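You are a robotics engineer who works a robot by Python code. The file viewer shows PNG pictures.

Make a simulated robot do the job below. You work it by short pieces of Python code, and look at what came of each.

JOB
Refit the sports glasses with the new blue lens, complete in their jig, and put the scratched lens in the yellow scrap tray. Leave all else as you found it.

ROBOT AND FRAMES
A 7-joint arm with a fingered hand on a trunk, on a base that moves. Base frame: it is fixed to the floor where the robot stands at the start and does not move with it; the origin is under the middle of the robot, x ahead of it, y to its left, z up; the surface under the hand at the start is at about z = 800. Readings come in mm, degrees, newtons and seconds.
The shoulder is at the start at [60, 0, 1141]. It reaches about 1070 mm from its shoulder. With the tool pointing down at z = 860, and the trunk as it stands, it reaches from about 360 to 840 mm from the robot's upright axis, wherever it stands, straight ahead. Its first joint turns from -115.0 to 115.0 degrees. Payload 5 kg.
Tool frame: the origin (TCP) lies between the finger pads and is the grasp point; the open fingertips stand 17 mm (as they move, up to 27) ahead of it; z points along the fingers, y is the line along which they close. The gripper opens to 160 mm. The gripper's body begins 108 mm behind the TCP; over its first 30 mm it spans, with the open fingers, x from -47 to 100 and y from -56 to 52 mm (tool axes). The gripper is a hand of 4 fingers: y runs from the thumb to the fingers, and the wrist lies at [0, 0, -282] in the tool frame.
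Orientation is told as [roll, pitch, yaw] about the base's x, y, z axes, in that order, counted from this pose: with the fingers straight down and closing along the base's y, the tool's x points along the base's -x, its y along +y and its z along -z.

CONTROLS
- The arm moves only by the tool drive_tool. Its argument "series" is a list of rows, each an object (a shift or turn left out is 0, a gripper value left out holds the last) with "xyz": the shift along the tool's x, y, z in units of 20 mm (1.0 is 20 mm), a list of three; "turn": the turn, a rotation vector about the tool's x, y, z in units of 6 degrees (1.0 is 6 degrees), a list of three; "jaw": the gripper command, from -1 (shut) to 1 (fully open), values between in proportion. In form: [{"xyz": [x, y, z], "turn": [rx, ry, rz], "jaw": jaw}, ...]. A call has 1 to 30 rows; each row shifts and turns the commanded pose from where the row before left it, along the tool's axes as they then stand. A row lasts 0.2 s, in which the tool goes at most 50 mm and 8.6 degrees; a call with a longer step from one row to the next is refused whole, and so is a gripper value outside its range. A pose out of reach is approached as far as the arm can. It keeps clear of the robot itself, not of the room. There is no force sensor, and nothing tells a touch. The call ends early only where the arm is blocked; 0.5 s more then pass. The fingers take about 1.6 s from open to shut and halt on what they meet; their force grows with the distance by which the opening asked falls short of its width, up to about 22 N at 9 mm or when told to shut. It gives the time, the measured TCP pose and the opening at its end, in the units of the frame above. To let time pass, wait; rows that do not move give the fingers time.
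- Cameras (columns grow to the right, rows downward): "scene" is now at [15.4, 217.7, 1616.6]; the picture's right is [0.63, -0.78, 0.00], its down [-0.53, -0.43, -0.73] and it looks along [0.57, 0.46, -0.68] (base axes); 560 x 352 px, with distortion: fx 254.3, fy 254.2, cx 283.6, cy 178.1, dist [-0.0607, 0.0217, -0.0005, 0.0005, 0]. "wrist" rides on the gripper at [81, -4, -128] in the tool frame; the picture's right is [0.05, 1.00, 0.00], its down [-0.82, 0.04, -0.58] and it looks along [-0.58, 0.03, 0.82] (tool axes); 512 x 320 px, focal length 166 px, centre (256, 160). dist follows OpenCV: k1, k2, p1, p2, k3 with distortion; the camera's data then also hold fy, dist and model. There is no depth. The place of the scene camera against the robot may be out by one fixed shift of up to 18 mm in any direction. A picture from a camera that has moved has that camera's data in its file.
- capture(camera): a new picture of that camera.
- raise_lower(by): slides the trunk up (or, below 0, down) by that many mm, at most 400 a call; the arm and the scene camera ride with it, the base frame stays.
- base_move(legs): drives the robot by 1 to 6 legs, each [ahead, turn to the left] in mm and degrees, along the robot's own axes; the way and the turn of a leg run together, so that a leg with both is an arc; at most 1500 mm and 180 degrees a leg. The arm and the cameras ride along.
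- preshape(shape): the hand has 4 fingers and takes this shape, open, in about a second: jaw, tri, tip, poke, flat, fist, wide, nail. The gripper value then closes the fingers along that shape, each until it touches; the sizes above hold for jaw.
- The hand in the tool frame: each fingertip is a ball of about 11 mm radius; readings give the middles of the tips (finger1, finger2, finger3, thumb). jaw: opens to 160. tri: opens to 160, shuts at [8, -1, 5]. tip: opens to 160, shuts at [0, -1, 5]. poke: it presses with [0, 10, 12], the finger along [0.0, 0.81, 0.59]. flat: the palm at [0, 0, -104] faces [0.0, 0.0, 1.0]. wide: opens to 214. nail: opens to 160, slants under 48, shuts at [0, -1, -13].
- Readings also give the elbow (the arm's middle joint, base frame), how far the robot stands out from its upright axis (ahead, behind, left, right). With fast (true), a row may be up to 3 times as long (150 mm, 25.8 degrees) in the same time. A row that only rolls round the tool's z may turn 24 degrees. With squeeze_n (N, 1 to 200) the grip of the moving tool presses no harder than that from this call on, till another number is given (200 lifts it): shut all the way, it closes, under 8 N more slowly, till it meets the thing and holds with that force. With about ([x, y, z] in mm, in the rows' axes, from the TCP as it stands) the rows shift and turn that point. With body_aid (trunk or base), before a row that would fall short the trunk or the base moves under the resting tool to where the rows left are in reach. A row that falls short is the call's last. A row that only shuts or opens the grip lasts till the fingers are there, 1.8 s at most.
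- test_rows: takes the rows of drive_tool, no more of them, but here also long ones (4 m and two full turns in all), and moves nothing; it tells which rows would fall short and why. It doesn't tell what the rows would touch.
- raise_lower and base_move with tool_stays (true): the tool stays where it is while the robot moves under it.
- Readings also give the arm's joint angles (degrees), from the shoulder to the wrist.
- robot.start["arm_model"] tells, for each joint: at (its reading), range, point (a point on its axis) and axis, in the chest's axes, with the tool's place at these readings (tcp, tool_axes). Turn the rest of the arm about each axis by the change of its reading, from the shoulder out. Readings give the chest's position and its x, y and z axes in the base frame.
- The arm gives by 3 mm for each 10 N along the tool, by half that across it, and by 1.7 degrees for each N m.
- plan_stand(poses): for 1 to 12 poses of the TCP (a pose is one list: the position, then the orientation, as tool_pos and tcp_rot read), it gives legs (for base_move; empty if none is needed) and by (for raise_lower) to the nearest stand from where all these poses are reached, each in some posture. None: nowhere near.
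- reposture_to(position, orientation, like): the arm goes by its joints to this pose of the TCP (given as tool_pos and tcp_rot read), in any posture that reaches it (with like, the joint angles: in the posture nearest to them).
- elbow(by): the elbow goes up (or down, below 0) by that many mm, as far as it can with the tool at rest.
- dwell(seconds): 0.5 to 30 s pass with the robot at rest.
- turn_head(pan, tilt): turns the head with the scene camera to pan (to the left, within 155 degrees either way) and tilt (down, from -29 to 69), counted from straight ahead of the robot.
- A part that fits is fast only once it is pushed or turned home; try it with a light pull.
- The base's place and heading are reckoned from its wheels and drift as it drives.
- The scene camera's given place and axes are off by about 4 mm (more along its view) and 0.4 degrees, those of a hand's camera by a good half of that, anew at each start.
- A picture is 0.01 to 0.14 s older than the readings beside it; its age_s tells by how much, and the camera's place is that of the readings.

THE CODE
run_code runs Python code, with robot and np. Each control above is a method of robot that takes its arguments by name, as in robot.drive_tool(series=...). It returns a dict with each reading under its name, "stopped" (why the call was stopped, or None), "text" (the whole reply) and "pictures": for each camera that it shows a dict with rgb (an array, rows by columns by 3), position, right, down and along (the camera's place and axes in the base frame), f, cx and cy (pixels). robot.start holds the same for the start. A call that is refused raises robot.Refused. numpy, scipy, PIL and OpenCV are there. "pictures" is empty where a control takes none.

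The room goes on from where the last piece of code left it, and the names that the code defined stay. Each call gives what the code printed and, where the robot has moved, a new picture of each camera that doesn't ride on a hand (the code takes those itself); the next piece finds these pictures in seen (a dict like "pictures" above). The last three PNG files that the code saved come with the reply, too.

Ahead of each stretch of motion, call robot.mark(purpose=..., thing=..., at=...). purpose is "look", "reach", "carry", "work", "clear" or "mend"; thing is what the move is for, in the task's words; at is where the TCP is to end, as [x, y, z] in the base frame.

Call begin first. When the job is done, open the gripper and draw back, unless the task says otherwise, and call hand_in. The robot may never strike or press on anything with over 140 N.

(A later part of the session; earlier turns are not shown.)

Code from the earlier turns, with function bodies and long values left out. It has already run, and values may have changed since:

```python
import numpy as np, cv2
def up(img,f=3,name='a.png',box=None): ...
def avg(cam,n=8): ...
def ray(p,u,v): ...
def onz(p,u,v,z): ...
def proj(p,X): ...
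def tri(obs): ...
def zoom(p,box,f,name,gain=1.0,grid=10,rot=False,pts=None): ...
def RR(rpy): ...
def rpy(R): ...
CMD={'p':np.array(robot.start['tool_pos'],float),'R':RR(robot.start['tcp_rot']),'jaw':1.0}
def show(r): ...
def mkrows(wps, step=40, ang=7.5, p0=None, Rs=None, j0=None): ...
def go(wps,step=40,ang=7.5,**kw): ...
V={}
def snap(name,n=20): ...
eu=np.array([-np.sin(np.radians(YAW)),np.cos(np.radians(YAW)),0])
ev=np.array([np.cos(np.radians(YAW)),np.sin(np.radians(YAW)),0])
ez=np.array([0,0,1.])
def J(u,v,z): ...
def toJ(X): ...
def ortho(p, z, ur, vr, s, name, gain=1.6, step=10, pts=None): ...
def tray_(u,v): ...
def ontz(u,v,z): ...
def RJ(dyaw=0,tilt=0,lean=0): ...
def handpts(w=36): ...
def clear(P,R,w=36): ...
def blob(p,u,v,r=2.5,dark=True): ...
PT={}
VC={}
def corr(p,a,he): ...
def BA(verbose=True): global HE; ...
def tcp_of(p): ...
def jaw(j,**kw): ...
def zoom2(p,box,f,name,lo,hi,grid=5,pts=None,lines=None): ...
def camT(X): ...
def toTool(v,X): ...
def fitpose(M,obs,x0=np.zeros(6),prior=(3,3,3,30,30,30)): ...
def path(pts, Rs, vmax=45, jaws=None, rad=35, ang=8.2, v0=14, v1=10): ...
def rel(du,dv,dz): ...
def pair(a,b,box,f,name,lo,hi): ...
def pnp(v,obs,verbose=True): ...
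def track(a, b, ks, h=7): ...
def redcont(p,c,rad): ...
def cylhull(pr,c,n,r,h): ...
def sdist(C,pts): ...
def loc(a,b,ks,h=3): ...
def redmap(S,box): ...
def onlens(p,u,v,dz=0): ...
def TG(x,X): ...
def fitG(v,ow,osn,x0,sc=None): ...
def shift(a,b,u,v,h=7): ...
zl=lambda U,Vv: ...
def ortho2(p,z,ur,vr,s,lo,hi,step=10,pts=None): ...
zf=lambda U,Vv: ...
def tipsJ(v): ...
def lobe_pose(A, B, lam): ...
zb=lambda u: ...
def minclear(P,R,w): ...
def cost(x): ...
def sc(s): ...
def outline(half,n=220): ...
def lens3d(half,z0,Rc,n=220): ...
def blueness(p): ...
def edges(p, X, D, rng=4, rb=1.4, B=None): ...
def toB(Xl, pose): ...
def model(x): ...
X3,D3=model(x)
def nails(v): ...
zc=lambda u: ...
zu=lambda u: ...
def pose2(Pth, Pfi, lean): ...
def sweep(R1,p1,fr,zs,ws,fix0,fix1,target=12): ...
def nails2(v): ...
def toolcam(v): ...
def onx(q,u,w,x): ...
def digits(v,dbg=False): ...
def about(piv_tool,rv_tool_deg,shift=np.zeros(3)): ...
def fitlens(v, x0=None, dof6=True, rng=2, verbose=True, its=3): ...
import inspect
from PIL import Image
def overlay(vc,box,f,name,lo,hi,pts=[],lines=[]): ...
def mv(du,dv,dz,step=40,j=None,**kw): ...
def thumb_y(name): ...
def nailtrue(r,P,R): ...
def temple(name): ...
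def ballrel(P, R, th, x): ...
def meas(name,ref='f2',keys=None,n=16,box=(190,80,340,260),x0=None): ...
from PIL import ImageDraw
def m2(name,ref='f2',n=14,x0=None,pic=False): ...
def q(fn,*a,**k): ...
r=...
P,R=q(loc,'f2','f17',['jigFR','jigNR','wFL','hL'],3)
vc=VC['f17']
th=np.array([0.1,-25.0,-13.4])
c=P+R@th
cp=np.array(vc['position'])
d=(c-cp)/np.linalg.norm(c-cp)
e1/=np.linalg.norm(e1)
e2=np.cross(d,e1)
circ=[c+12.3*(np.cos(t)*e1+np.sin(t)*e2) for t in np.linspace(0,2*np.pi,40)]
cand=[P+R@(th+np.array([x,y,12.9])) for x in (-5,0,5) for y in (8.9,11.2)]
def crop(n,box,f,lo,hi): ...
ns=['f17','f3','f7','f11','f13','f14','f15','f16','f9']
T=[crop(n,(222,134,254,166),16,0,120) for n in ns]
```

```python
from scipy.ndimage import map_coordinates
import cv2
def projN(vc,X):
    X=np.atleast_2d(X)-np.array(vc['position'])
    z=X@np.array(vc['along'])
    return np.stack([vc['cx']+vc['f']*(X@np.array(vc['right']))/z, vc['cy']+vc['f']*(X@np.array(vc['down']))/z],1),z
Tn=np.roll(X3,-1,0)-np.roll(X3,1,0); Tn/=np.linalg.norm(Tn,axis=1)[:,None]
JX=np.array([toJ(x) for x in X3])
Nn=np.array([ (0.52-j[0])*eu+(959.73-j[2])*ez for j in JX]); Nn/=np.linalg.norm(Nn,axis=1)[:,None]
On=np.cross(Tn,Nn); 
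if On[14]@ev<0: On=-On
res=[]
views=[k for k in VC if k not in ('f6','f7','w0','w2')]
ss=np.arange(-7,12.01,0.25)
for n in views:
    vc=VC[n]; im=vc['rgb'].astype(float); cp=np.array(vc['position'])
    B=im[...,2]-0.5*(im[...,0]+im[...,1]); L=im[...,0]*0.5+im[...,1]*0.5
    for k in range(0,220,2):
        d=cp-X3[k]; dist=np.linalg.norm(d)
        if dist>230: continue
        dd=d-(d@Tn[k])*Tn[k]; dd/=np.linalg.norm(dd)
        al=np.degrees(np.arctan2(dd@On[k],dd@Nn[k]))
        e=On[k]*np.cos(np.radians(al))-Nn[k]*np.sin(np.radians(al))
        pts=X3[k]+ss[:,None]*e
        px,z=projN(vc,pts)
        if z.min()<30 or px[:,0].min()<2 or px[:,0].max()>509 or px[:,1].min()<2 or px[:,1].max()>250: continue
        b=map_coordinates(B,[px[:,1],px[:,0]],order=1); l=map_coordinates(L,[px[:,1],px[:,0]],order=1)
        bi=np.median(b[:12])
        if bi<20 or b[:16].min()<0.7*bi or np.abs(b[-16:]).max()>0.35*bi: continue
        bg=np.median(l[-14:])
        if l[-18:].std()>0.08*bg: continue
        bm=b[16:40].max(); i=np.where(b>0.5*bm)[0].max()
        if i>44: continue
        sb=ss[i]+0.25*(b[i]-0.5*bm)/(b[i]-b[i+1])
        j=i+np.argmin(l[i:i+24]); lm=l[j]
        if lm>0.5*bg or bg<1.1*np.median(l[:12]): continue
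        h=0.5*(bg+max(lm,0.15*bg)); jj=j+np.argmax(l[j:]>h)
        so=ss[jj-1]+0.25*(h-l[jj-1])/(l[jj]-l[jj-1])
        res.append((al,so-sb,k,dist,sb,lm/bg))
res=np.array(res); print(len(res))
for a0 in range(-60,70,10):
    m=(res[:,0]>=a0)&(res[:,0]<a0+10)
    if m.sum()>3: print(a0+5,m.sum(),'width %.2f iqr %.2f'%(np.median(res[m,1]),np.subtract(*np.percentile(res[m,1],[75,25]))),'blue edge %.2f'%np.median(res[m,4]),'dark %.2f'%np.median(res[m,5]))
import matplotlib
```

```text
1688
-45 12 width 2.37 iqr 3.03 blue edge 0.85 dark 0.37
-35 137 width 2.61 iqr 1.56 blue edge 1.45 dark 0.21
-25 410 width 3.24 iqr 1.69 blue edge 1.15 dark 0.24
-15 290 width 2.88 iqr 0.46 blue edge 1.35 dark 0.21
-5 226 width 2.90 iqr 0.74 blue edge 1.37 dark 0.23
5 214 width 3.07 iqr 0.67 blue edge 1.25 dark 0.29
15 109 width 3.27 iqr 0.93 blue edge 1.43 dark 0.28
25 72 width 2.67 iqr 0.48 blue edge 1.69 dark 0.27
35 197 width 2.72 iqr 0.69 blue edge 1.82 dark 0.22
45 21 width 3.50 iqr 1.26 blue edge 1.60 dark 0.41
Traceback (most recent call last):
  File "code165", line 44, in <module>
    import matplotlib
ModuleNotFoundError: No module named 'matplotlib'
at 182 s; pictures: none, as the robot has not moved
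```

```python
for k0 in range(0,220,10):
    m=(res[:,2]>=k0)&(res[:,2]<k0+10)
    s='k%3d u%6.1f v%6.1f |'%(k0+4,JX[k0+4][0],JX[k0+4][1])
    for a0 in range(-45,60,15):
        mm=m&(res[:,0]>=a0)&(res[:,0]<a0+15)
        s+=(' %4.1f/%.2f(%3d)'%(np.median(res[mm,1]),np.median(res[mm,5]),mm.sum()) if mm.sum()>1 else ' '*15)
    print(s)
print(sorted(V.keys()))
```

```text
k  4 u   8.7 v  19.9 |                                                                                                         
k 14 u  28.8 v  24.1 |                                5.0/0.24(  2)                                                            
k 24 u  49.3 v  25.1 |                 2.9/0.27( 37)  3.0/0.29( 57)  3.2/0.35( 75)                                             
k 34 u  68.9 v  19.7 |                 3.1/0.20( 12)  2.7/0.28( 30)  3.0/0.29( 18)  2.8/0.36( 20)  3.0/0.38( 21)               
k 44 u  75.0 v   0.6 |                 4.3/0.17(  8)                 4.3/0.15(  2)                 3.3/0.40( 15)               
k 54 u  73.5 v -19.8 |                 3.2/0.12( 35)  3.8/0.10(  3)                                2.9/0.31( 24)               
k 64 u  64.4 v -38.2 |  2.5/0.16( 16)  2.5/0.16( 50)  2.7/0.20( 35)  3.3/0.15(  4)  2.9/0.34( 22)                              
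k 74 u  49.9 v -52.8 |  2.4/0.20( 43)  2.8/0.20( 57)  2.9/0.21( 59)  5.3/0.44(  4)  4.9/0.38(  4)                              
k 84 u  32.7 v -44.3 |  1.6/0.39( 12)  2.6/0.31(  7)  2.6/0.46(  5)  3.2/0.42(  7)                                             
k 94 u  21.2 v -27.4 |  2.3/0.23( 16)  4.2/0.35( 19)                 3.8/0.27(  3)  2.9/0.28(  7)                              
k104 u  10.5 v  -9.8 |                 3.7/0.42(  6)  3.5/0.38(  2)                 2.8/0.25(  4)                              
k114 u  -6.8 v  -6.6 |  5.6/0.33( 14)  2.1/0.47(  5)                                                                           
k124 u -18.0 v -23.8 |  3.7/0.32( 43)  4.8/0.32( 95)  3.8/0.17(  2)  3.5/0.27(  9)  3.4/0.33(  8)                              
k134 u -29.2 v -41.0 |  3.3/0.27(  2)  3.4/0.29(100)                                                                           
k144 u -45.1 v -53.6 |                 2.8/0.17( 18)  2.8/0.17( 16)  2.8/0.15( 11)                                             
k154 u -61.0 v -41.4 |  2.2/0.10(  3)  2.3/0.12( 15)  2.6/0.17( 32)  2.7/0.19( 29)  2.7/0.19( 29)                              
k164 u -71.3 v -23.6 |                 2.7/0.10( 53)  2.9/0.08(  8)                 2.8/0.19(  4)  2.6/0.20( 87)               
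k174 u -74.0 v  -3.3 |                 3.9/0.09(  6)  4.9/0.13(  2)                                3.8/0.14( 34)               
k184 u -70.6 v  16.7 |                 2.8/0.15( 19)  2.3/0.22( 48)                 1.6/0.27(  3)  3.2/0.27( 36)               
k194 u -52.3 v  24.8 |                 2.3/0.25(  8)  3.0/0.22( 64)  2.9/0.23( 47)  3.8/0.18(  8)                              
k204 u -31.8 v  24.6 |                 2.9/0.20(  5)  3.2/0.23(  2)  3.0/0.30( 35)                                             
k214 u -11.6 v  20.9 |                                4.8/0.45(  2)  3.8/0.42( 31)  3.4/0.17(  3)                              
['a1', 'a10', 'a11', 'a12', 'a13', 'a14', 'a2', 'a3', 'a4', 'a5', 'a6', 'a7', 'a8', 'a9', 'b1', 'b10', 'b11', 'b12', 'b13', 'b14', 'b15', 'b16', 'b17', 'b18', 'b19', 'b2', 'b3', 'b4', 'b5', 'b6', 'b7', 'b8', 'b9', 'c1', 'c2', 'c3', 'c4', 'c5', 'c6', 'c7', 'd1', 'd2', 'e1', 'e10', 'e11', 'e12', 'e13', 'e14', 'e15', 'e16', 'e17', 'e18', 'e19', 'e2', 'e20', 'e21', 'e22', 'e23', 'e24', 'e25', 'e26', 'e27', 'e28', 'e29', 'e3', 'e30', 'e31', 'e4', 'e5', 'e6', 'e7', 'e8', 'e9', 'f0', 'f1', 'f10', 'f11', 'f12', 'f13', 'f14', 'f15', 'f16', 'f17', 'f2', 'f3', 'f4', 'f5', 'f6', 'f7', 'f8', 'f9', 'n1', 'n10', 'n11', 'n12', 'n2', 'n3', 'n4', 'n5', 'n6', 'n7', 'n8', 'n9', 's19', 'sd1', 'w0', 'w1', 'w2']
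at 182 s; pictures: none, as the robot has not moved
```

```python
s=avg('scene',40)
V['sf17']=s
def cropv(p,box,f,lo,hi,g=0.8):
    x0,y0,x1,y1=box
    im=np.clip((p['rgb'][y0:y1,x0:x1].astype(float)-lo)/(hi-lo),0,1)**g*255
    return Image.fromarray(im.astype('uint8')).resize(((x1-x0)*f,(y1-y0)*f),Image.LANCZOS)
cropv(s,(295,128,430,245),11,10,190,1).save('/tmp/card.png')
# which wrist pictures see the card's first panels?
c1=J(200,245+110*np.sin(np.radians(34))+30,797+150)
for n in V:
    if n.startswith('s'): continue
    px,z=projN(V[n],c1[None])
    if z[0]>50 and 0<px[0,0]<512 and 0<px[0,1]<260: print(n,np.round(px[0]),round(z[0]))
```

```text
std 0.7742545425586603
w0 [499. 236.] 314
w1 [337. 243.] 405
w2 [336. 242.] 407
at 182 s; pictures: card.png
```

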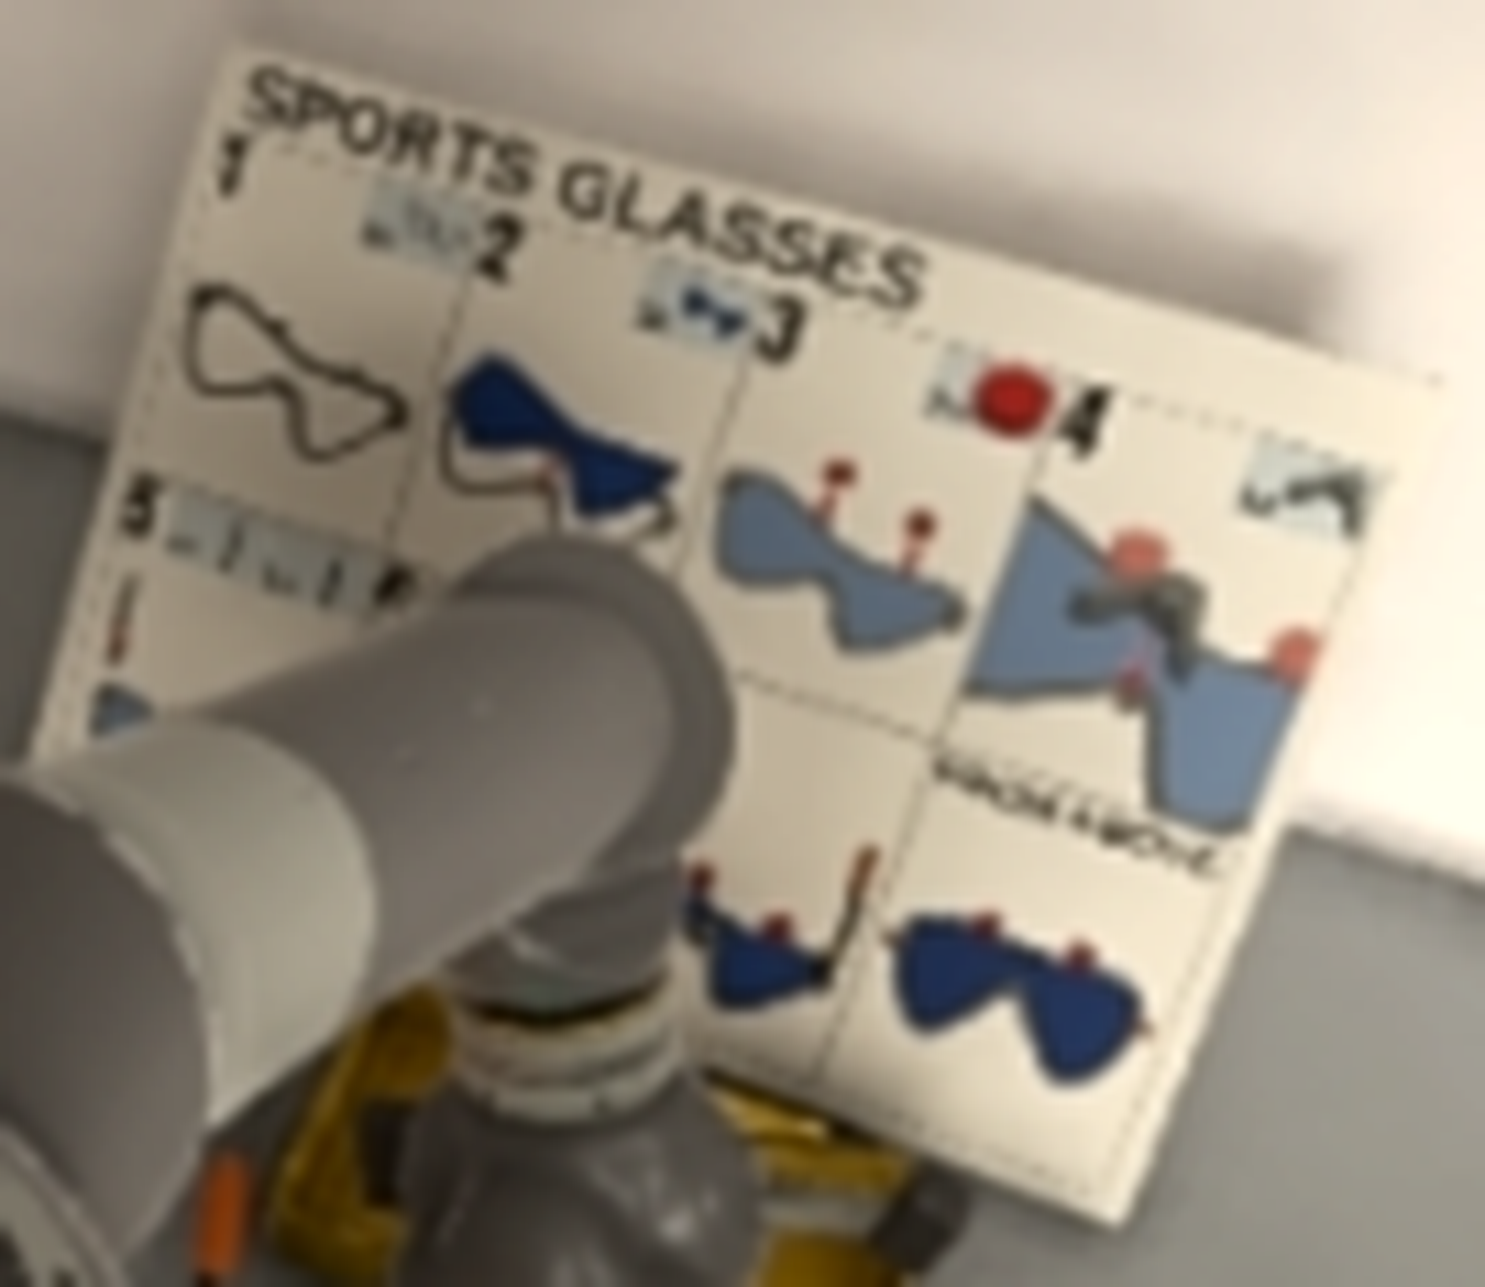

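```python
def cardpt(u,s): return J(u,245+s*np.sin(np.radians(34)),797+s*np.cos(np.radians(34)))
for nm,(u,s_) in {'p4':(-115,175),'p7':(-10,60),'p8':(-115,60),'p3':(-10,175)}.items():
    o=[]
    for n in V:
        if n.startswith('s'): continue
        px,z=projN(V[n],cardpt(u,s_)[None])
        if z[0]>50 and 10<px[0,0]<502 and 10<px[0,1]<260: o.append((round(z[0]),n,np.round(px[0])))
    print(nm,sorted(o,key=lambda t:t[0])[:6])
# bridge close-ups
ims=[]
for n in ['d1','c3','b1','n5','a3','f17']:
    vc=VC[n]
    us=np.arange(40,-40,-0.16); vs=np.arange(50,-35,-0.16)
    U,W=np.meshgrid(us,vs)
    Z=824.43+135.3-np.sqrt(135.3**2-(U-0.52)**2)
    X=J(0,0,0)[None,None]+U[...,None]*eu+W[...,None]*ev+Z[...,None]*ez
    px,z=projN(vc,X.reshape(-1,3)); px=px.reshape(U.shape+(2,)).astype('float32')
    im=cv2.remap(vc['rgb'].astype('float32'),px[...,0],px[...,1],cv2.INTER_CUBIC)
    I=Image.fromarray((np.clip(im/np.percentile(im,97),0,1)**0.6*255).astype('uint8'))
    ImageDraw.Draw(I).text((4,4),n+' cam '+str(np.round(toJ(np.array(vc['position'])))),fill=(255,255,0))
    ims.append(np.array(I))
Image.fromarray(np.vstack([np.hstack(ims[:3]),np.hstack(ims[3:])])).save('/tmp/bridge.png')
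```

```text
p4 [(233, 'n1', array([498., 245.])), (350, 'w0', array([327., 248.])), (407, 'w1', array([208., 240.])), (407, 'w2', array([208., 239.]))]
p7 [(165, 'b3', array([502., 207.])), (165, 'b10', array([501., 207.])), (165, 'b11', array([500., 206.])), (166, 'b15', array([497., 215.])), (169, 'b7', array([494., 204.])), (172, 'b9', array([490., 205.]))]
p8 [(173, 'a2', array([498., 206.])), (174, 'a3', array([498., 205.])), (190, 'a1', array([481., 185.])), (199, 'a4', array([469., 185.])), (199, 'a5', array([470., 185.])), (224, 'b8', array([430., 258.]))]
p3 [(341, 'w0', array([380., 244.])), (409, 'w1', array([251., 241.])), (410, 'w2', array([250., 240.]))]
at 182 s; pictures: bridge.png
```

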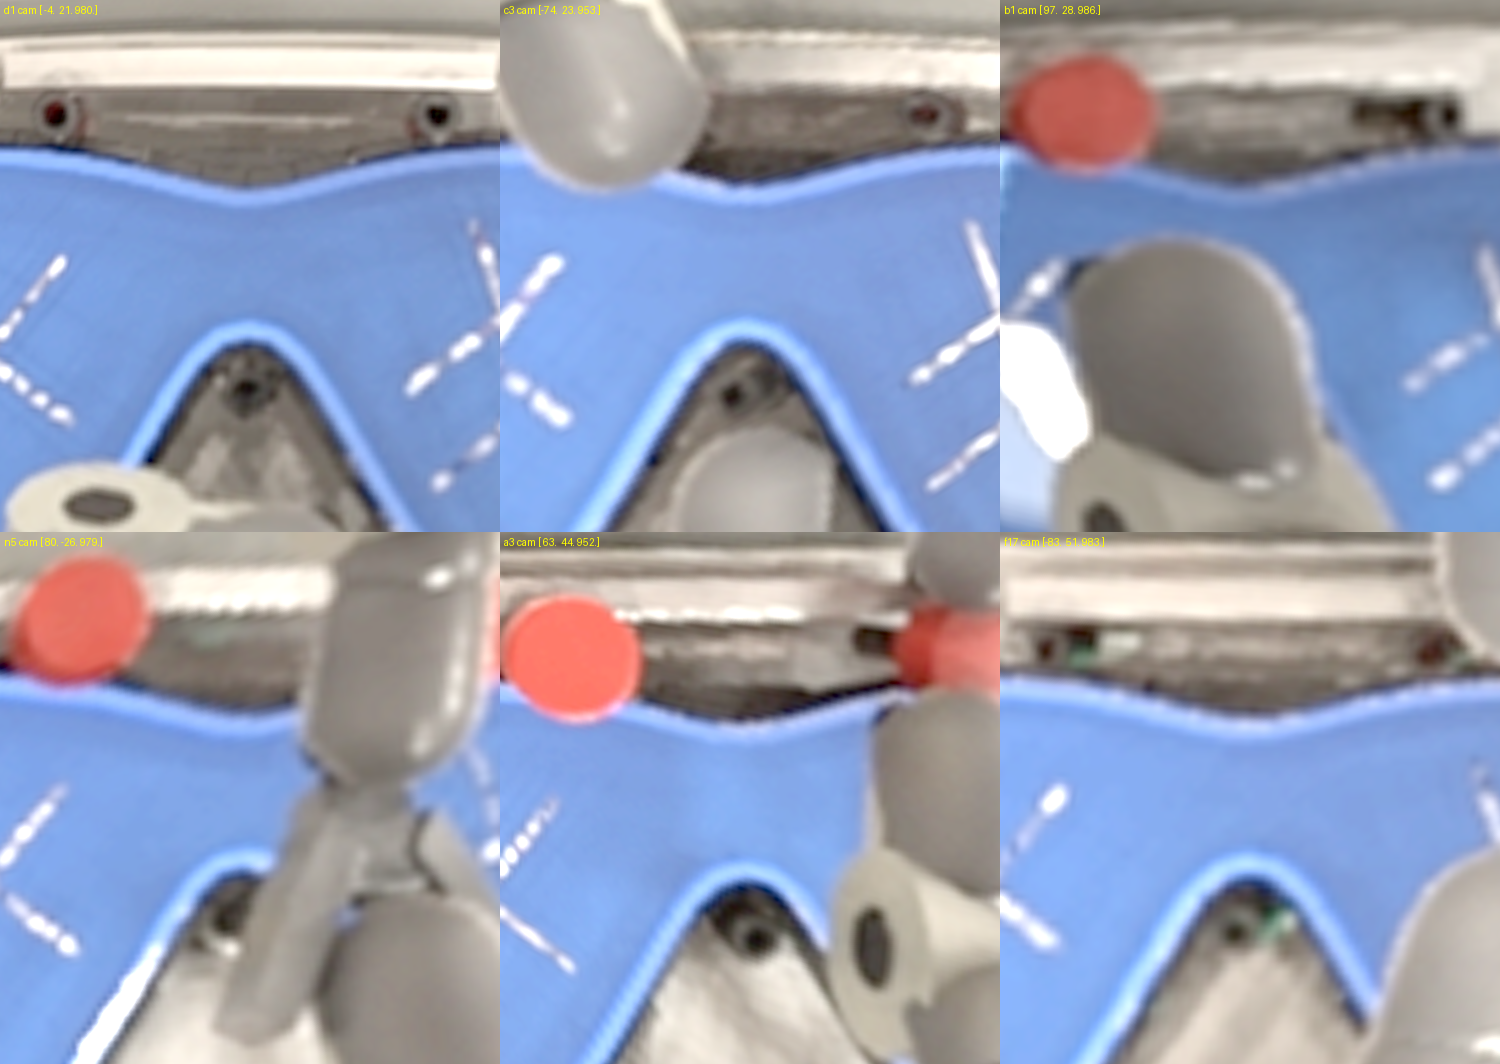

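```python
def rimprof(n,ks):
    vc=VC[n]; im=vc['rgb'].astype(float); cp=np.array(vc['position'])
    B=im[...,2]-0.5*(im[...,0]+im[...,1]); L=im[...,0]*0.5+im[...,1]*0.5
    o=[]
    for k in ks:
        d=cp-X3[k]; dd=d-(d@Tn[k])*Tn[k]; dd/=np.linalg.norm(dd)
        al=np.arctan2(dd@On[k],dd@Nn[k]); e=On[k]*np.cos(al)-Nn[k]*np.sin(al)
        px,z=projN(vc,X3[k]+ss[:,None]*e)
        b=map_coordinates(B,[px[:,1],px[:,0]],order=1); l=map_coordinates(L,[px[:,1],px[:,0]],order=1)
        bi=np.median(b[:12])
        if bi<20: continue
        bm=b[16:48].max(); i=np.where(b[:60]>0.5*bm)[0].max()
        if i>55: continue
        sb=ss[i]+0.25*(b[i]-0.5*bm)/(b[i]-b[i+1])
        j=i+np.argmin(l[i:i+16]); lm=l[j]; bg=np.median(l[min(j+10,70):j+20])
        h=0.5*(bg+lm); jj=j+np.argmax(l[j:]>h)
        so=ss[jj-1]+0.25*(h-l[jj-1])/(l[jj]-l[jj-1]+1e-9)
        o.append((sb,so,lm/bg))
    return np.round(np.median(o,0),2) if o else None
for n in ['f1','f2','f3','f5','f9','f10','f11','f12','f13','f14','f15','f16','f17']:
    print(n,'Ltip',rimprof(n,range(62,74)),'Rout',rimprof(n,range(154,168)),'Lfar',rimprof(n,range(22,34)),'Rcorner',rimprof(n,range(182,189)))
```

```text
f1 Ltip [1.92 4.06 0.2 ] Rout [2.1  4.73 0.2 ] Lfar [1.27 4.16 0.45] Rcorner [1.24 3.53 0.32]
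f2 Ltip [1.56 3.8  0.19] Rout [1.78 4.47 0.15] Lfar [1.27 4.49 0.54] Rcorner [0.97 3.31 0.41]
f3 Ltip [2.05 4.31 0.19] Rout [2.18 4.76 0.19] Lfar [0.87 3.97 0.49] Rcorner [1.07 3.39 0.36]
f5 Ltip [2.85 5.16 0.18] Rout [2.31 4.77 0.13] Lfar [0.73 3.8  0.39] Rcorner [0.77 3.19 0.35]
f9 Ltip [1.64 4.07 0.18] Rout [1.8  4.3  0.14] Lfar [1.2  4.04 0.52] Rcorner [1.13 3.39 0.33]
f10 Ltip [1.71 4.1  0.17] Rout [1.73 4.44 0.19] Lfar [1.28 3.95 0.4 ] Rcorner [0.97 3.12 0.32]
f11 Ltip [1.97 4.37 0.17] Rout [1.71 4.37 0.17] Lfar [1.49 4.42 0.46] Rcorner [1.24 3.16 0.31]
f12 Ltip [2.25 4.69 0.18] Rout [2.45 4.96 0.16] Lfar [1.07 3.66 0.35] Rcorner [1.2  3.11 0.24]
f13 Ltip [2.   4.41 0.15] Rout [2.02 4.63 0.17] Lfar [1.47 4.09 0.37] Rcorner [1.24 3.41 0.26]
f14 Ltip [2.25 4.76 0.17] Rout [2.25 4.87 0.19] Lfar [1.19 4.01 0.46] Rcorner [1.49 3.71 0.26]
f15 Ltip [2.43 4.91 0.2 ] Rout [2.68 5.28 0.18] Lfar [1.03 3.82 0.41] Rcorner [1.52 3.34 0.29]
f16 Ltip [2.82 5.27 0.16] Rout [2.26 4.77 0.16] Lfar [1.14 3.99 0.46] Rcorner [1.24 3.58 0.34]
f17 Ltip [1.64 4.03 0.19] Rout [2.15 4.74 0.18] Lfar [1.37 4.34 0.47] Rcorner [1.39 3.39 0.37]
at 182 s; pictures: none, as the robot has not moved
```

```python
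import dis
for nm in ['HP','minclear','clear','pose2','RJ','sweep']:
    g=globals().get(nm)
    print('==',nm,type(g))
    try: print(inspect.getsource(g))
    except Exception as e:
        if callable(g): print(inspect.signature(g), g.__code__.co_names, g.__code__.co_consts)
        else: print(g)
print({k:np.round(toJ(np.array(v_)),1).tolist() for k,v_ in PT.items()})
print(r['text'])
```

```text
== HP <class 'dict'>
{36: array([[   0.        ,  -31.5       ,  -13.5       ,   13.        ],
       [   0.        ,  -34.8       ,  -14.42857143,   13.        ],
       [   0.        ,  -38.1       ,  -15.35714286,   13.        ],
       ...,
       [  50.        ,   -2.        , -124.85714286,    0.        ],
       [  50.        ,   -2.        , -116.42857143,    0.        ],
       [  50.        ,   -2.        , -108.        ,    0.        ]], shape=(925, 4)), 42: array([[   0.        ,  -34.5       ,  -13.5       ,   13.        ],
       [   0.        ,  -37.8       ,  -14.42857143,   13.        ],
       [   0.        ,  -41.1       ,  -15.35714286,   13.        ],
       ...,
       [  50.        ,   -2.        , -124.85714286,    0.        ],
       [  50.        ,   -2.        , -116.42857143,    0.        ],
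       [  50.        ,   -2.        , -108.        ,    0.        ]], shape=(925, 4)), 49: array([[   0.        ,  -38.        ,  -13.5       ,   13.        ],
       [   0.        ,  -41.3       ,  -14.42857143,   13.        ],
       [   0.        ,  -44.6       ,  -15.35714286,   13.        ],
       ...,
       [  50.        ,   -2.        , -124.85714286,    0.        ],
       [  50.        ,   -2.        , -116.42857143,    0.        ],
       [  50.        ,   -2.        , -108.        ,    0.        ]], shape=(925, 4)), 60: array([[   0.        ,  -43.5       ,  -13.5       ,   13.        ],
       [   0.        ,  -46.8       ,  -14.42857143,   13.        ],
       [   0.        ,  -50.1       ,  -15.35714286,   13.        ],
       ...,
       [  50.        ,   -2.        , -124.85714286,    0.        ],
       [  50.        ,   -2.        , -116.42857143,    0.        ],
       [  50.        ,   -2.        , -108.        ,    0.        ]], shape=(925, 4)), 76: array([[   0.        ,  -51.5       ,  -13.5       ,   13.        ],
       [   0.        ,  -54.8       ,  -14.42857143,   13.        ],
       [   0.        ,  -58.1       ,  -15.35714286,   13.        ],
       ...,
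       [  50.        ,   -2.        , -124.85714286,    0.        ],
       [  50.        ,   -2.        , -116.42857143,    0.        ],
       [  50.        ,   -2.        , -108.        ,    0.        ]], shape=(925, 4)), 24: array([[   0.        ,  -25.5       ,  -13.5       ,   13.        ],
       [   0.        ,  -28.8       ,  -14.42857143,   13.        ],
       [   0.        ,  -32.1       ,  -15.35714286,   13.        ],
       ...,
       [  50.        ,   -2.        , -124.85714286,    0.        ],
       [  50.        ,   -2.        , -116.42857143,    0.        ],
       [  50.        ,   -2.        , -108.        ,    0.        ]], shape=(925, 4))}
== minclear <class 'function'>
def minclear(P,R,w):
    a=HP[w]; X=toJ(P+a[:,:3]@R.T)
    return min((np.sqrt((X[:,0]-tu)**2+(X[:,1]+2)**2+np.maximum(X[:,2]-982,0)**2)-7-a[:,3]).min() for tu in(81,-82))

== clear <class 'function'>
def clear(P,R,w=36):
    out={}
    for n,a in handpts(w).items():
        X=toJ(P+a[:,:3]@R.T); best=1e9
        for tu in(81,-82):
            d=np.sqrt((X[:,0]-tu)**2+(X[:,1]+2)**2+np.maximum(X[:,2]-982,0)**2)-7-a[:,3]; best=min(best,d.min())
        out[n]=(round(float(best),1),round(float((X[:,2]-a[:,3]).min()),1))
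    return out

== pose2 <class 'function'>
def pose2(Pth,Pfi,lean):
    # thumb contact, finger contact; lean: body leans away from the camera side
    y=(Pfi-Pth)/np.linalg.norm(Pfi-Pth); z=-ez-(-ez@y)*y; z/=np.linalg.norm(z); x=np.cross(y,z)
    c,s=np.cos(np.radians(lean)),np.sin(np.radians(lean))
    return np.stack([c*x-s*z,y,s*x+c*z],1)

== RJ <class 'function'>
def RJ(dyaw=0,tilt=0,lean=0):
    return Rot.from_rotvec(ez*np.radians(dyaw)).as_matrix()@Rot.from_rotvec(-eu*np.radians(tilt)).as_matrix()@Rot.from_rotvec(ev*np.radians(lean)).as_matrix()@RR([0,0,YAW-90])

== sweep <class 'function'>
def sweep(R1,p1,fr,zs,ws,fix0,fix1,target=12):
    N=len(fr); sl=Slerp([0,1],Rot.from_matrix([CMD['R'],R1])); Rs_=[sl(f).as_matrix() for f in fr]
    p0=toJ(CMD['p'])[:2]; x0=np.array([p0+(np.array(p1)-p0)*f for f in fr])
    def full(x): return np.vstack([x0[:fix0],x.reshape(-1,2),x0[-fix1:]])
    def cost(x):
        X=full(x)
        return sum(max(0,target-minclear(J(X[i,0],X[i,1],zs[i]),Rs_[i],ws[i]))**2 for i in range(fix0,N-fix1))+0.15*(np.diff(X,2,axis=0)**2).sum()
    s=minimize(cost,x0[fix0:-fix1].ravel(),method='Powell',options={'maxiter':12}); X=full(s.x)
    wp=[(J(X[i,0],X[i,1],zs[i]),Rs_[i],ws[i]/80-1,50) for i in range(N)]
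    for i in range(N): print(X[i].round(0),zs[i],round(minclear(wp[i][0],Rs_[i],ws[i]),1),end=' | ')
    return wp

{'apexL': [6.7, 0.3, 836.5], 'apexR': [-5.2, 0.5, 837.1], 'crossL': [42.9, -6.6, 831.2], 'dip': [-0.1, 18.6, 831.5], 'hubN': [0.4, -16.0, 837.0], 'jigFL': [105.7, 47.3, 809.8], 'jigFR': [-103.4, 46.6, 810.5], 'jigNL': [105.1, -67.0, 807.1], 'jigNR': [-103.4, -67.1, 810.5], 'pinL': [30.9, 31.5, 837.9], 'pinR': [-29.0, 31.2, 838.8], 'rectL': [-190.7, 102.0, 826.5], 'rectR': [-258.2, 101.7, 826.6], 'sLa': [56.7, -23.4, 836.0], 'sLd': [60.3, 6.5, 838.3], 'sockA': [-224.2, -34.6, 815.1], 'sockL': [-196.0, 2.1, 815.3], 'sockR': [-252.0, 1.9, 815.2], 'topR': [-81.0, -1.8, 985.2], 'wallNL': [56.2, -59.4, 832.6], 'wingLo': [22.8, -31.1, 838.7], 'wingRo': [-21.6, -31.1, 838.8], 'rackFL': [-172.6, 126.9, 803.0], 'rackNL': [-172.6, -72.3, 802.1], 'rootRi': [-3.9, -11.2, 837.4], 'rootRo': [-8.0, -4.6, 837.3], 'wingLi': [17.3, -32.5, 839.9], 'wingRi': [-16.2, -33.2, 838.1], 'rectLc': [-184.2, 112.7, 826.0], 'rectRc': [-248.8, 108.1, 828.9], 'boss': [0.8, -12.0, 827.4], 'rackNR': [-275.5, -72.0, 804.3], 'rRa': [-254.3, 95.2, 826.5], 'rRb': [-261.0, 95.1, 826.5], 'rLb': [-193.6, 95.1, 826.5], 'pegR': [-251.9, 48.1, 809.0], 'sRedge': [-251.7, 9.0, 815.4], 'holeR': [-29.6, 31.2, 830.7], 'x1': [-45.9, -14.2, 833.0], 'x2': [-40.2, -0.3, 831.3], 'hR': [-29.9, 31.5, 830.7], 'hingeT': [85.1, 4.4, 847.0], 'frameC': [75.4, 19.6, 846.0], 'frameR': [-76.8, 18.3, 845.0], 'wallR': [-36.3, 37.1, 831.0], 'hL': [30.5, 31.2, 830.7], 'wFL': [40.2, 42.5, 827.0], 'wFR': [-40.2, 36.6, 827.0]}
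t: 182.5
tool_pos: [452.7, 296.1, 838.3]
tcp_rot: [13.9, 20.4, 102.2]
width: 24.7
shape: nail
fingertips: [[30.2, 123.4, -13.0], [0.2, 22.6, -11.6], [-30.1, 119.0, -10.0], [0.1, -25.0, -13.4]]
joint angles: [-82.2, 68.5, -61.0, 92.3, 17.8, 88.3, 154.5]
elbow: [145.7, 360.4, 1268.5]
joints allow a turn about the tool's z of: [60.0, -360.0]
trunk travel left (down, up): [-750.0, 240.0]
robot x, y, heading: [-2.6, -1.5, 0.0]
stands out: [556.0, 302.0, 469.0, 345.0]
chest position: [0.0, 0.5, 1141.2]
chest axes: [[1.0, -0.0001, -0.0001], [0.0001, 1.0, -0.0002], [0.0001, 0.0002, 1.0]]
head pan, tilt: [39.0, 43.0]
at 182 s; pictures: none, as the robot has not moved
```

```python
cj=J(-50,-10,825)
o=[]
for n in V:
    if n.startswith('s'): continue
    vc=VC.get(n,V[n]); px,z=projN(vc,cj[None]); c=toJ(np.array(vc['position']))
    if z[0]>30 and 0<px[0,0]<512 and 0<px[0,1]<320:
        d=c-toJ(cj); o.append((round(np.degrees(np.arctan2(np.hypot(d[0],d[1]),d[2]))),n,np.round(c).tolist(),np.round(px[0]).tolist()))
for t in sorted(o,reverse=True)[:30]: print(t)
def lensortho(n,res_=0.2):
    vc=VC[n]
    us=np.arange(100,-100,-res_); vs=np.arange(50,-70,-res_)
    U,W=np.meshgrid(us,vs)
    Z=824.43+135.3-np.sqrt(135.3**2-(np.clip(U,-80,80)-0.52)**2)
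    X=J(0,0,0)[None,None]+U[...,None]*eu+W[...,None]*ev+Z[...,None]*ez
    px,z=projN(vc,X.reshape(-1,3)); px=px.reshape(U.shape+(2,)).astype('float32')
    return cv2.remap(vc['rgb'].astype('float32'),px[...,0],px[...,1],cv2.INTER_CUBIC)
T=[]
for n in ['n1','d1','f17','e3']:
    im=lensortho(n,0.25); b=im[...,2]; m=(im[...,2]>1.5*im[...,0]); md=np.median(b[m])
    g=np.clip((b/md-0.75)/0.5,0,1)*255
    T.append(g.astype('uint8'))
Image.fromarray(np.vstack([np.hstack(T[:2]),np.hstack(T[2:])])).save('/tmp/thru.png')
```

```text
(63, 'a14', [-250.0, 92.0, 938.0], [24.0, 164.0])
(63, 'a13', [-250.0, 92.0, 940.0], [25.0, 163.0])
(63, 'a12', [-250.0, 92.0, 941.0], [27.0, 162.0])
(62, 'a9', [-250.0, 90.0, 946.0], [30.0, 157.0])
(62, 'a11', [-250.0, 93.0, 944.0], [31.0, 160.0])
(62, 'a10', [-250.0, 90.0, 944.0], [29.0, 158.0])
(61, 'a8', [-251.0, 92.0, 950.0], [36.0, 156.0])
(61, 'a7', [-251.0, 93.0, 950.0], [38.0, 157.0])
(56, 'a6', [-248.0, 92.0, 974.0], [63.0, 143.0])
(52, 'b19', [-184.0, 70.0, 948.0], [76.0, 168.0])
(52, 'b18', [-186.0, 70.0, 946.0], [74.0, 167.0])
(50, 'b17', [-185.0, 70.0, 955.0], [84.0, 162.0])
(48, 'b16', [-188.0, 70.0, 969.0], [95.0, 154.0])
(47, 'b3', [96.0, 28.0, 967.0], [215.0, 211.0])
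(47, 'b14', [95.0, 31.0, 965.0], [212.0, 210.0])
(47, 'b13', [95.0, 31.0, 965.0], [212.0, 210.0])
(46, 'b9', [98.0, 30.0, 974.0], [215.0, 208.0])
(46, 'b2', [94.0, 26.0, 968.0], [218.0, 210.0])
(46, 'b15', [95.0, 30.0, 972.0], [215.0, 206.0])
(46, 'b11', [95.0, 29.0, 969.0], [215.0, 210.0])
(46, 'b10', [95.0, 29.0, 969.0], [215.0, 210.0])
(45, 'n4', [82.0, -28.0, 956.0], [250.0, 189.0])
(45, 'n3', [81.0, -27.0, 956.0], [250.0, 188.0])
(45, 'b7', [96.0, 29.0, 974.0], [216.0, 207.0])
(45, 'b6', [96.0, 31.0, 978.0], [215.0, 205.0])
(45, 'b12', [96.0, 27.0, 976.0], [218.0, 206.0])
(45, 'a3', [63.0, 44.0, 952.0], [217.0, 171.0])
(44, 'b8', [93.0, 31.0, 980.0], [215.0, 202.0])
(44, 'b5', [97.0, 29.0, 981.0], [217.0, 203.0])
(44, 'a2', [60.0, 45.0, 951.0], [215.0, 169.0])
at 182 s; pictures: thru.png
```

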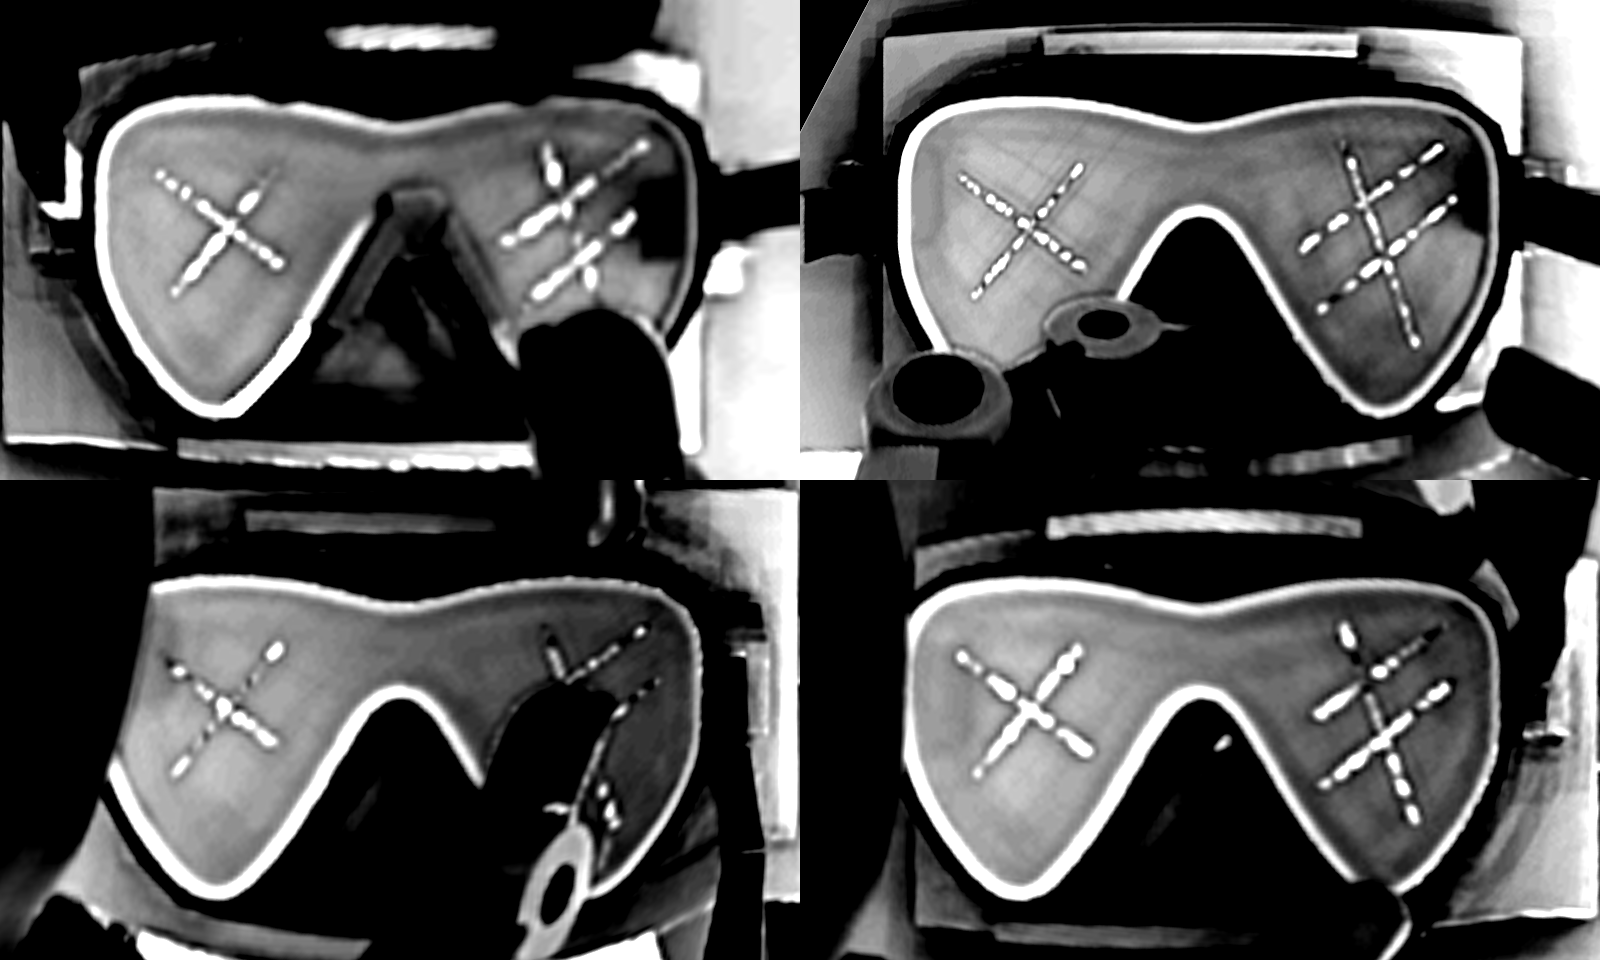

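```python
def rectify(vc,target,fov=46,N=740,up=ez):
    cp=np.array(vc['position']); a=(target-cp)/np.linalg.norm(target-cp); rr=np.cross(a,up); rr/=np.linalg.norm(rr); dn=np.cross(a,rr)
    t=np.tan(np.radians(fov/2)); xs=np.linspace(-t,t,N); ys=np.linspace(-t,t,N)*0.7; ys=np.linspace(-0.7*t,0.7*t,int(N*0.7))
    Xg,Yg=np.meshgrid(xs,ys); D=cp+100*(a+Xg[...,None]*rr+Yg[...,None]*dn)
    px,z=projN(vc,D.reshape(-1,3)); px=px.reshape(Xg.shape+(2,)).astype('float32')
    return cv2.remap(vc['rgb'].astype('float32'),px[...,0],px[...,1],cv2.INTER_CUBIC)
T=[]
for n in ['a12','a7','b18','b17']:
    im=rectify(VC[n],J(-50,-10,828),fov=40)
    T.append((np.clip(im/np.percentile(im,98),0,1)**0.7*255).astype('uint8'))
Image.fromarray(np.vstack([np.hstack(T[:2]),np.hstack(T[2:])])).save('/tmp/side.png')
for n in ['s19','sd1']:
    if n in V: cropv(V[n],(300,235,390,315),12,0,170).save('/tmp/%s.png'%n)
```

```text
at 182 s; pictures: side.png, s19.png, sd1.png
```

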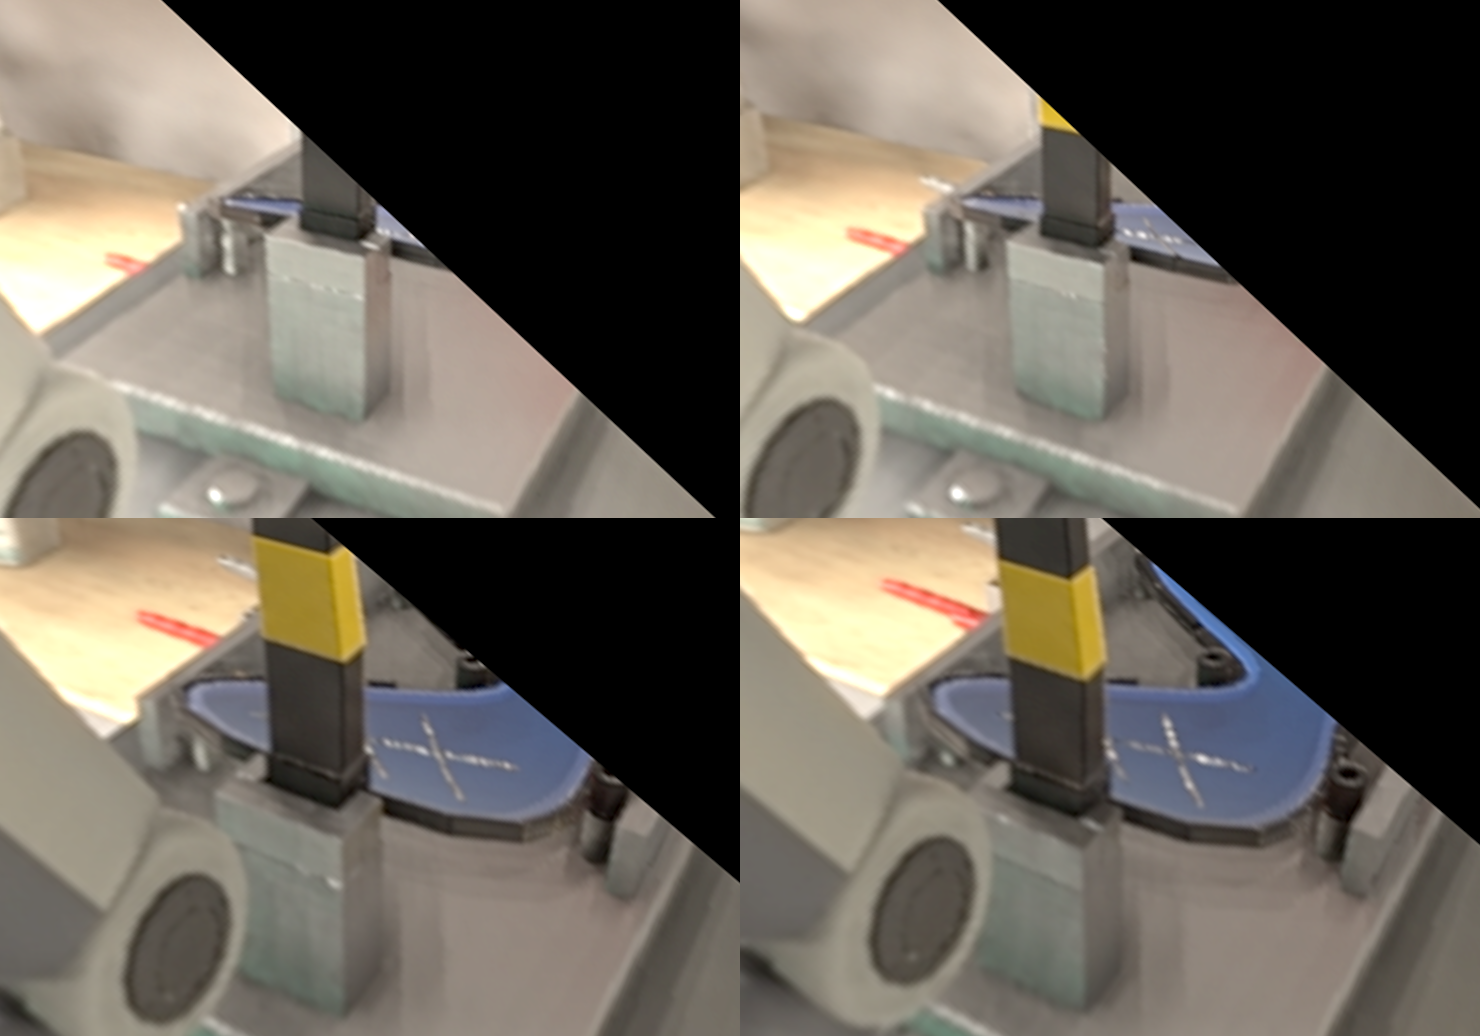

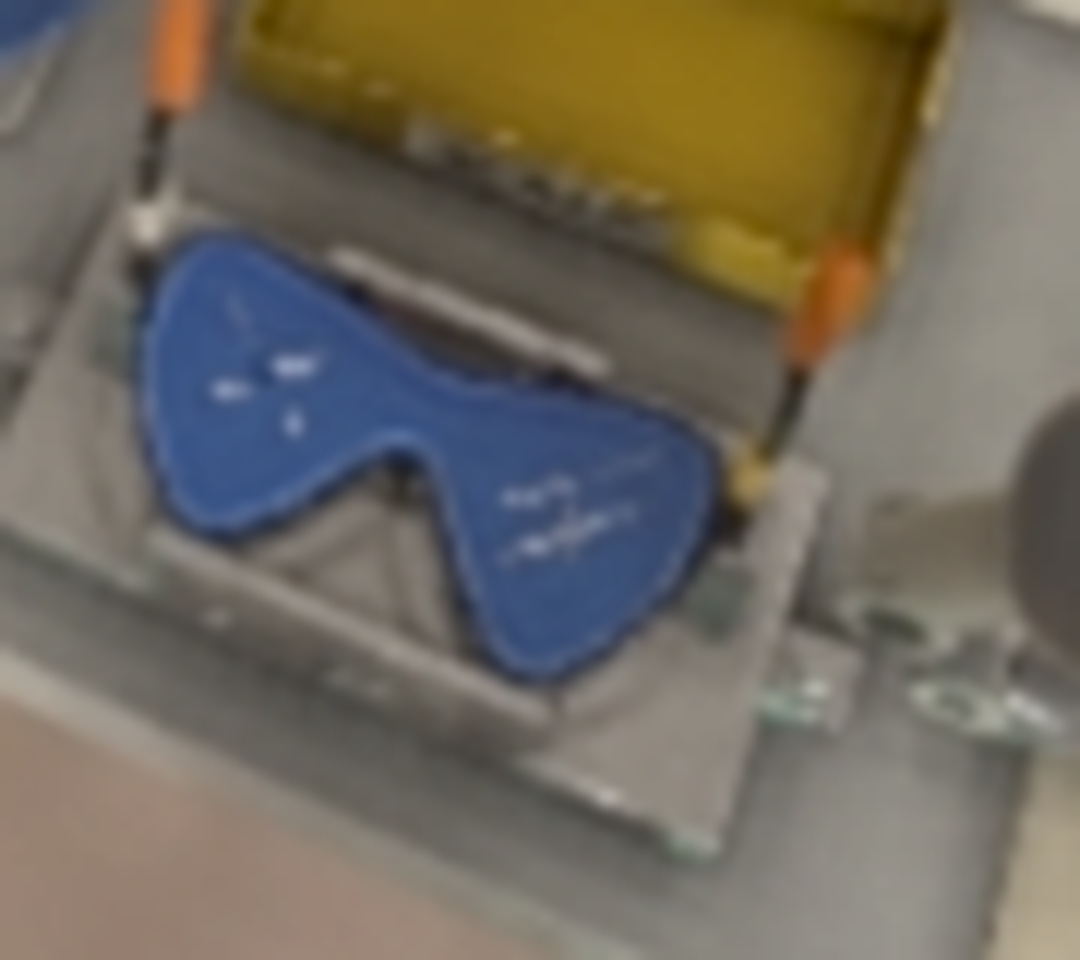

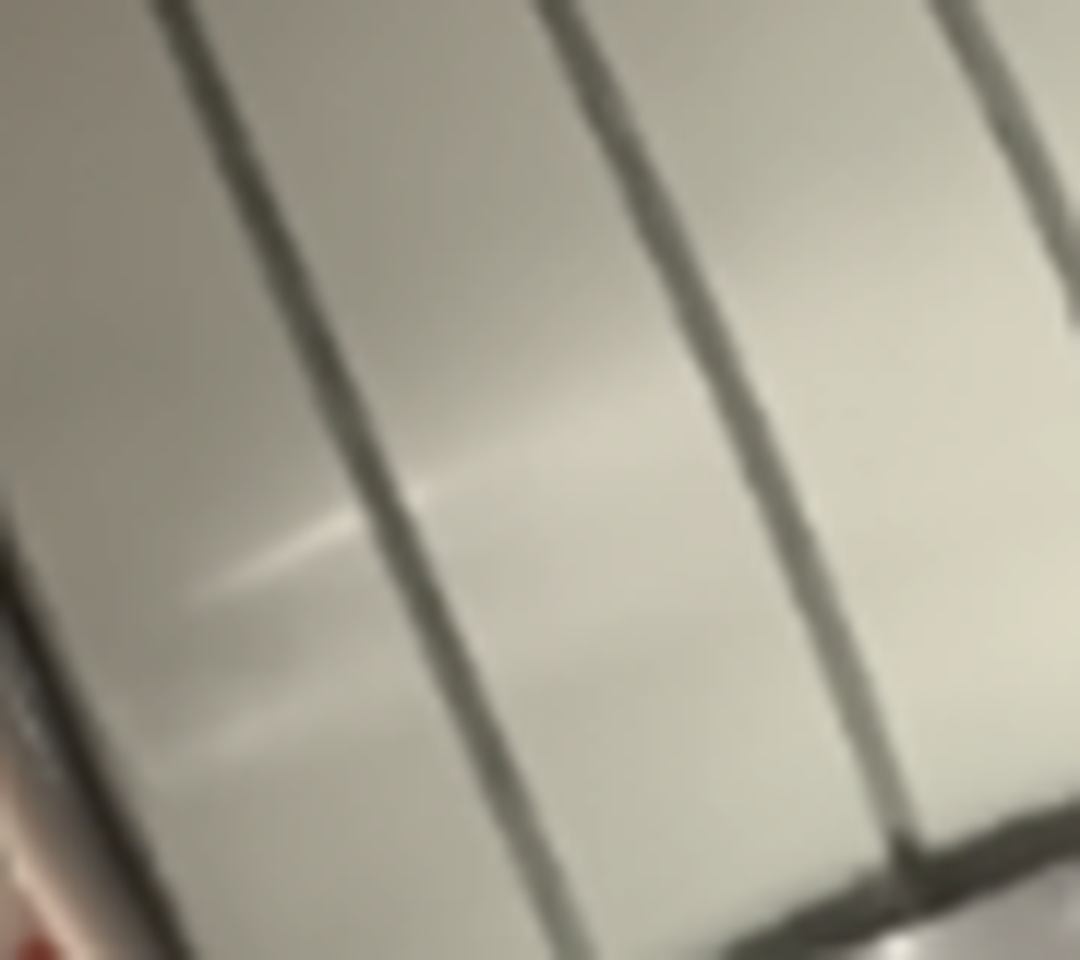

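```python
def plane_view(vc,origin,e1,e2,r1,r2,res_):
    a=np.arange(r1[0],r1[1],res_ if r1[1]>r1[0] else -res_); b=np.arange(r2[0],r2[1],res_ if r2[1]>r2[0] else -res_)
    A,B=np.meshgrid(a,b); X=origin+A[...,None]*e1+B[...,None]*e2
    px=np.array(proj(vc,X.reshape(-1,3))).reshape(A.shape+(2,)).astype('float32')
    return cv2.remap(vc['rgb'].astype('float32'),px[...,0],px[...,1],cv2.INTER_CUBIC),a,b
def grid_img(im,a,b,step=10,label=''):
    I=Image.fromarray((np.clip(im/np.percentile(im,98),0,1)**0.7*255).astype('uint8')); d=ImageDraw.Draw(I)
    ia=[i for i in range(len(a)) if abs(a[i]/step-round(a[i]/step))<1e-6]; ib=[i for i in range(len(b)) if abs(b[i]/step-round(b[i]/step))<1e-6]
    for i in ia:
        d.text((i+1,0),'%d'%round(a[i]),fill=(0,255,0))
        for j in ib: d.point((i,j),fill=(0,255,0)); d.point((i+1,j),fill=(0,255,0))
    for j in ib: d.text((0,j+1),'%d'%round(b[j]),fill=(0,255,0))
    d.text((40,14),label,fill=(255,255,0))
    return np.array(I)
T=[]
for n in ['b18','b16','d1','n5','b1','c3']:
    im,a_,b_=plane_view(VC[n],J(-81,0,0),ev,ez,(-30,30),(995,805),0.2)
    T.append(grid_img(im,a_,b_,10,n))
Image.fromarray(np.hstack(T)).save('/tmp/temple.png')
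T=[]
for n in ['s19','sf17']:
    im,a_,b_=plane_view(V[n],J(0,-2,0),eu,ez,(-50,-120),(1010,805),0.25)
    T.append(grid_img(im,a_,b_,10,n))
for n in ['f17','f1']:
    im,a_,b_=plane_view(VC[n],J(0,4,0),eu,ez,(-50,-120),(1010,805),0.25)
    T.append(grid_img(im,a_,b_,10,n))
Image.fromarray(np.hstack(T)).save('/tmp/temple2.png')
T=[]
for n in ['f17','f2','e5','d1']:
    im,a_,b_=plane_view(VC[n],J(0,0,848),eu,ev,(-65,-100),(20,-25),0.1)
    T.append(grid_img(im,a_,b_,5,n))
Image.fromarray(np.hstack(T)).save('/tmp/post.png')
```

```text
at 182 s; pictures: temple.png, temple2.png, post.png
```

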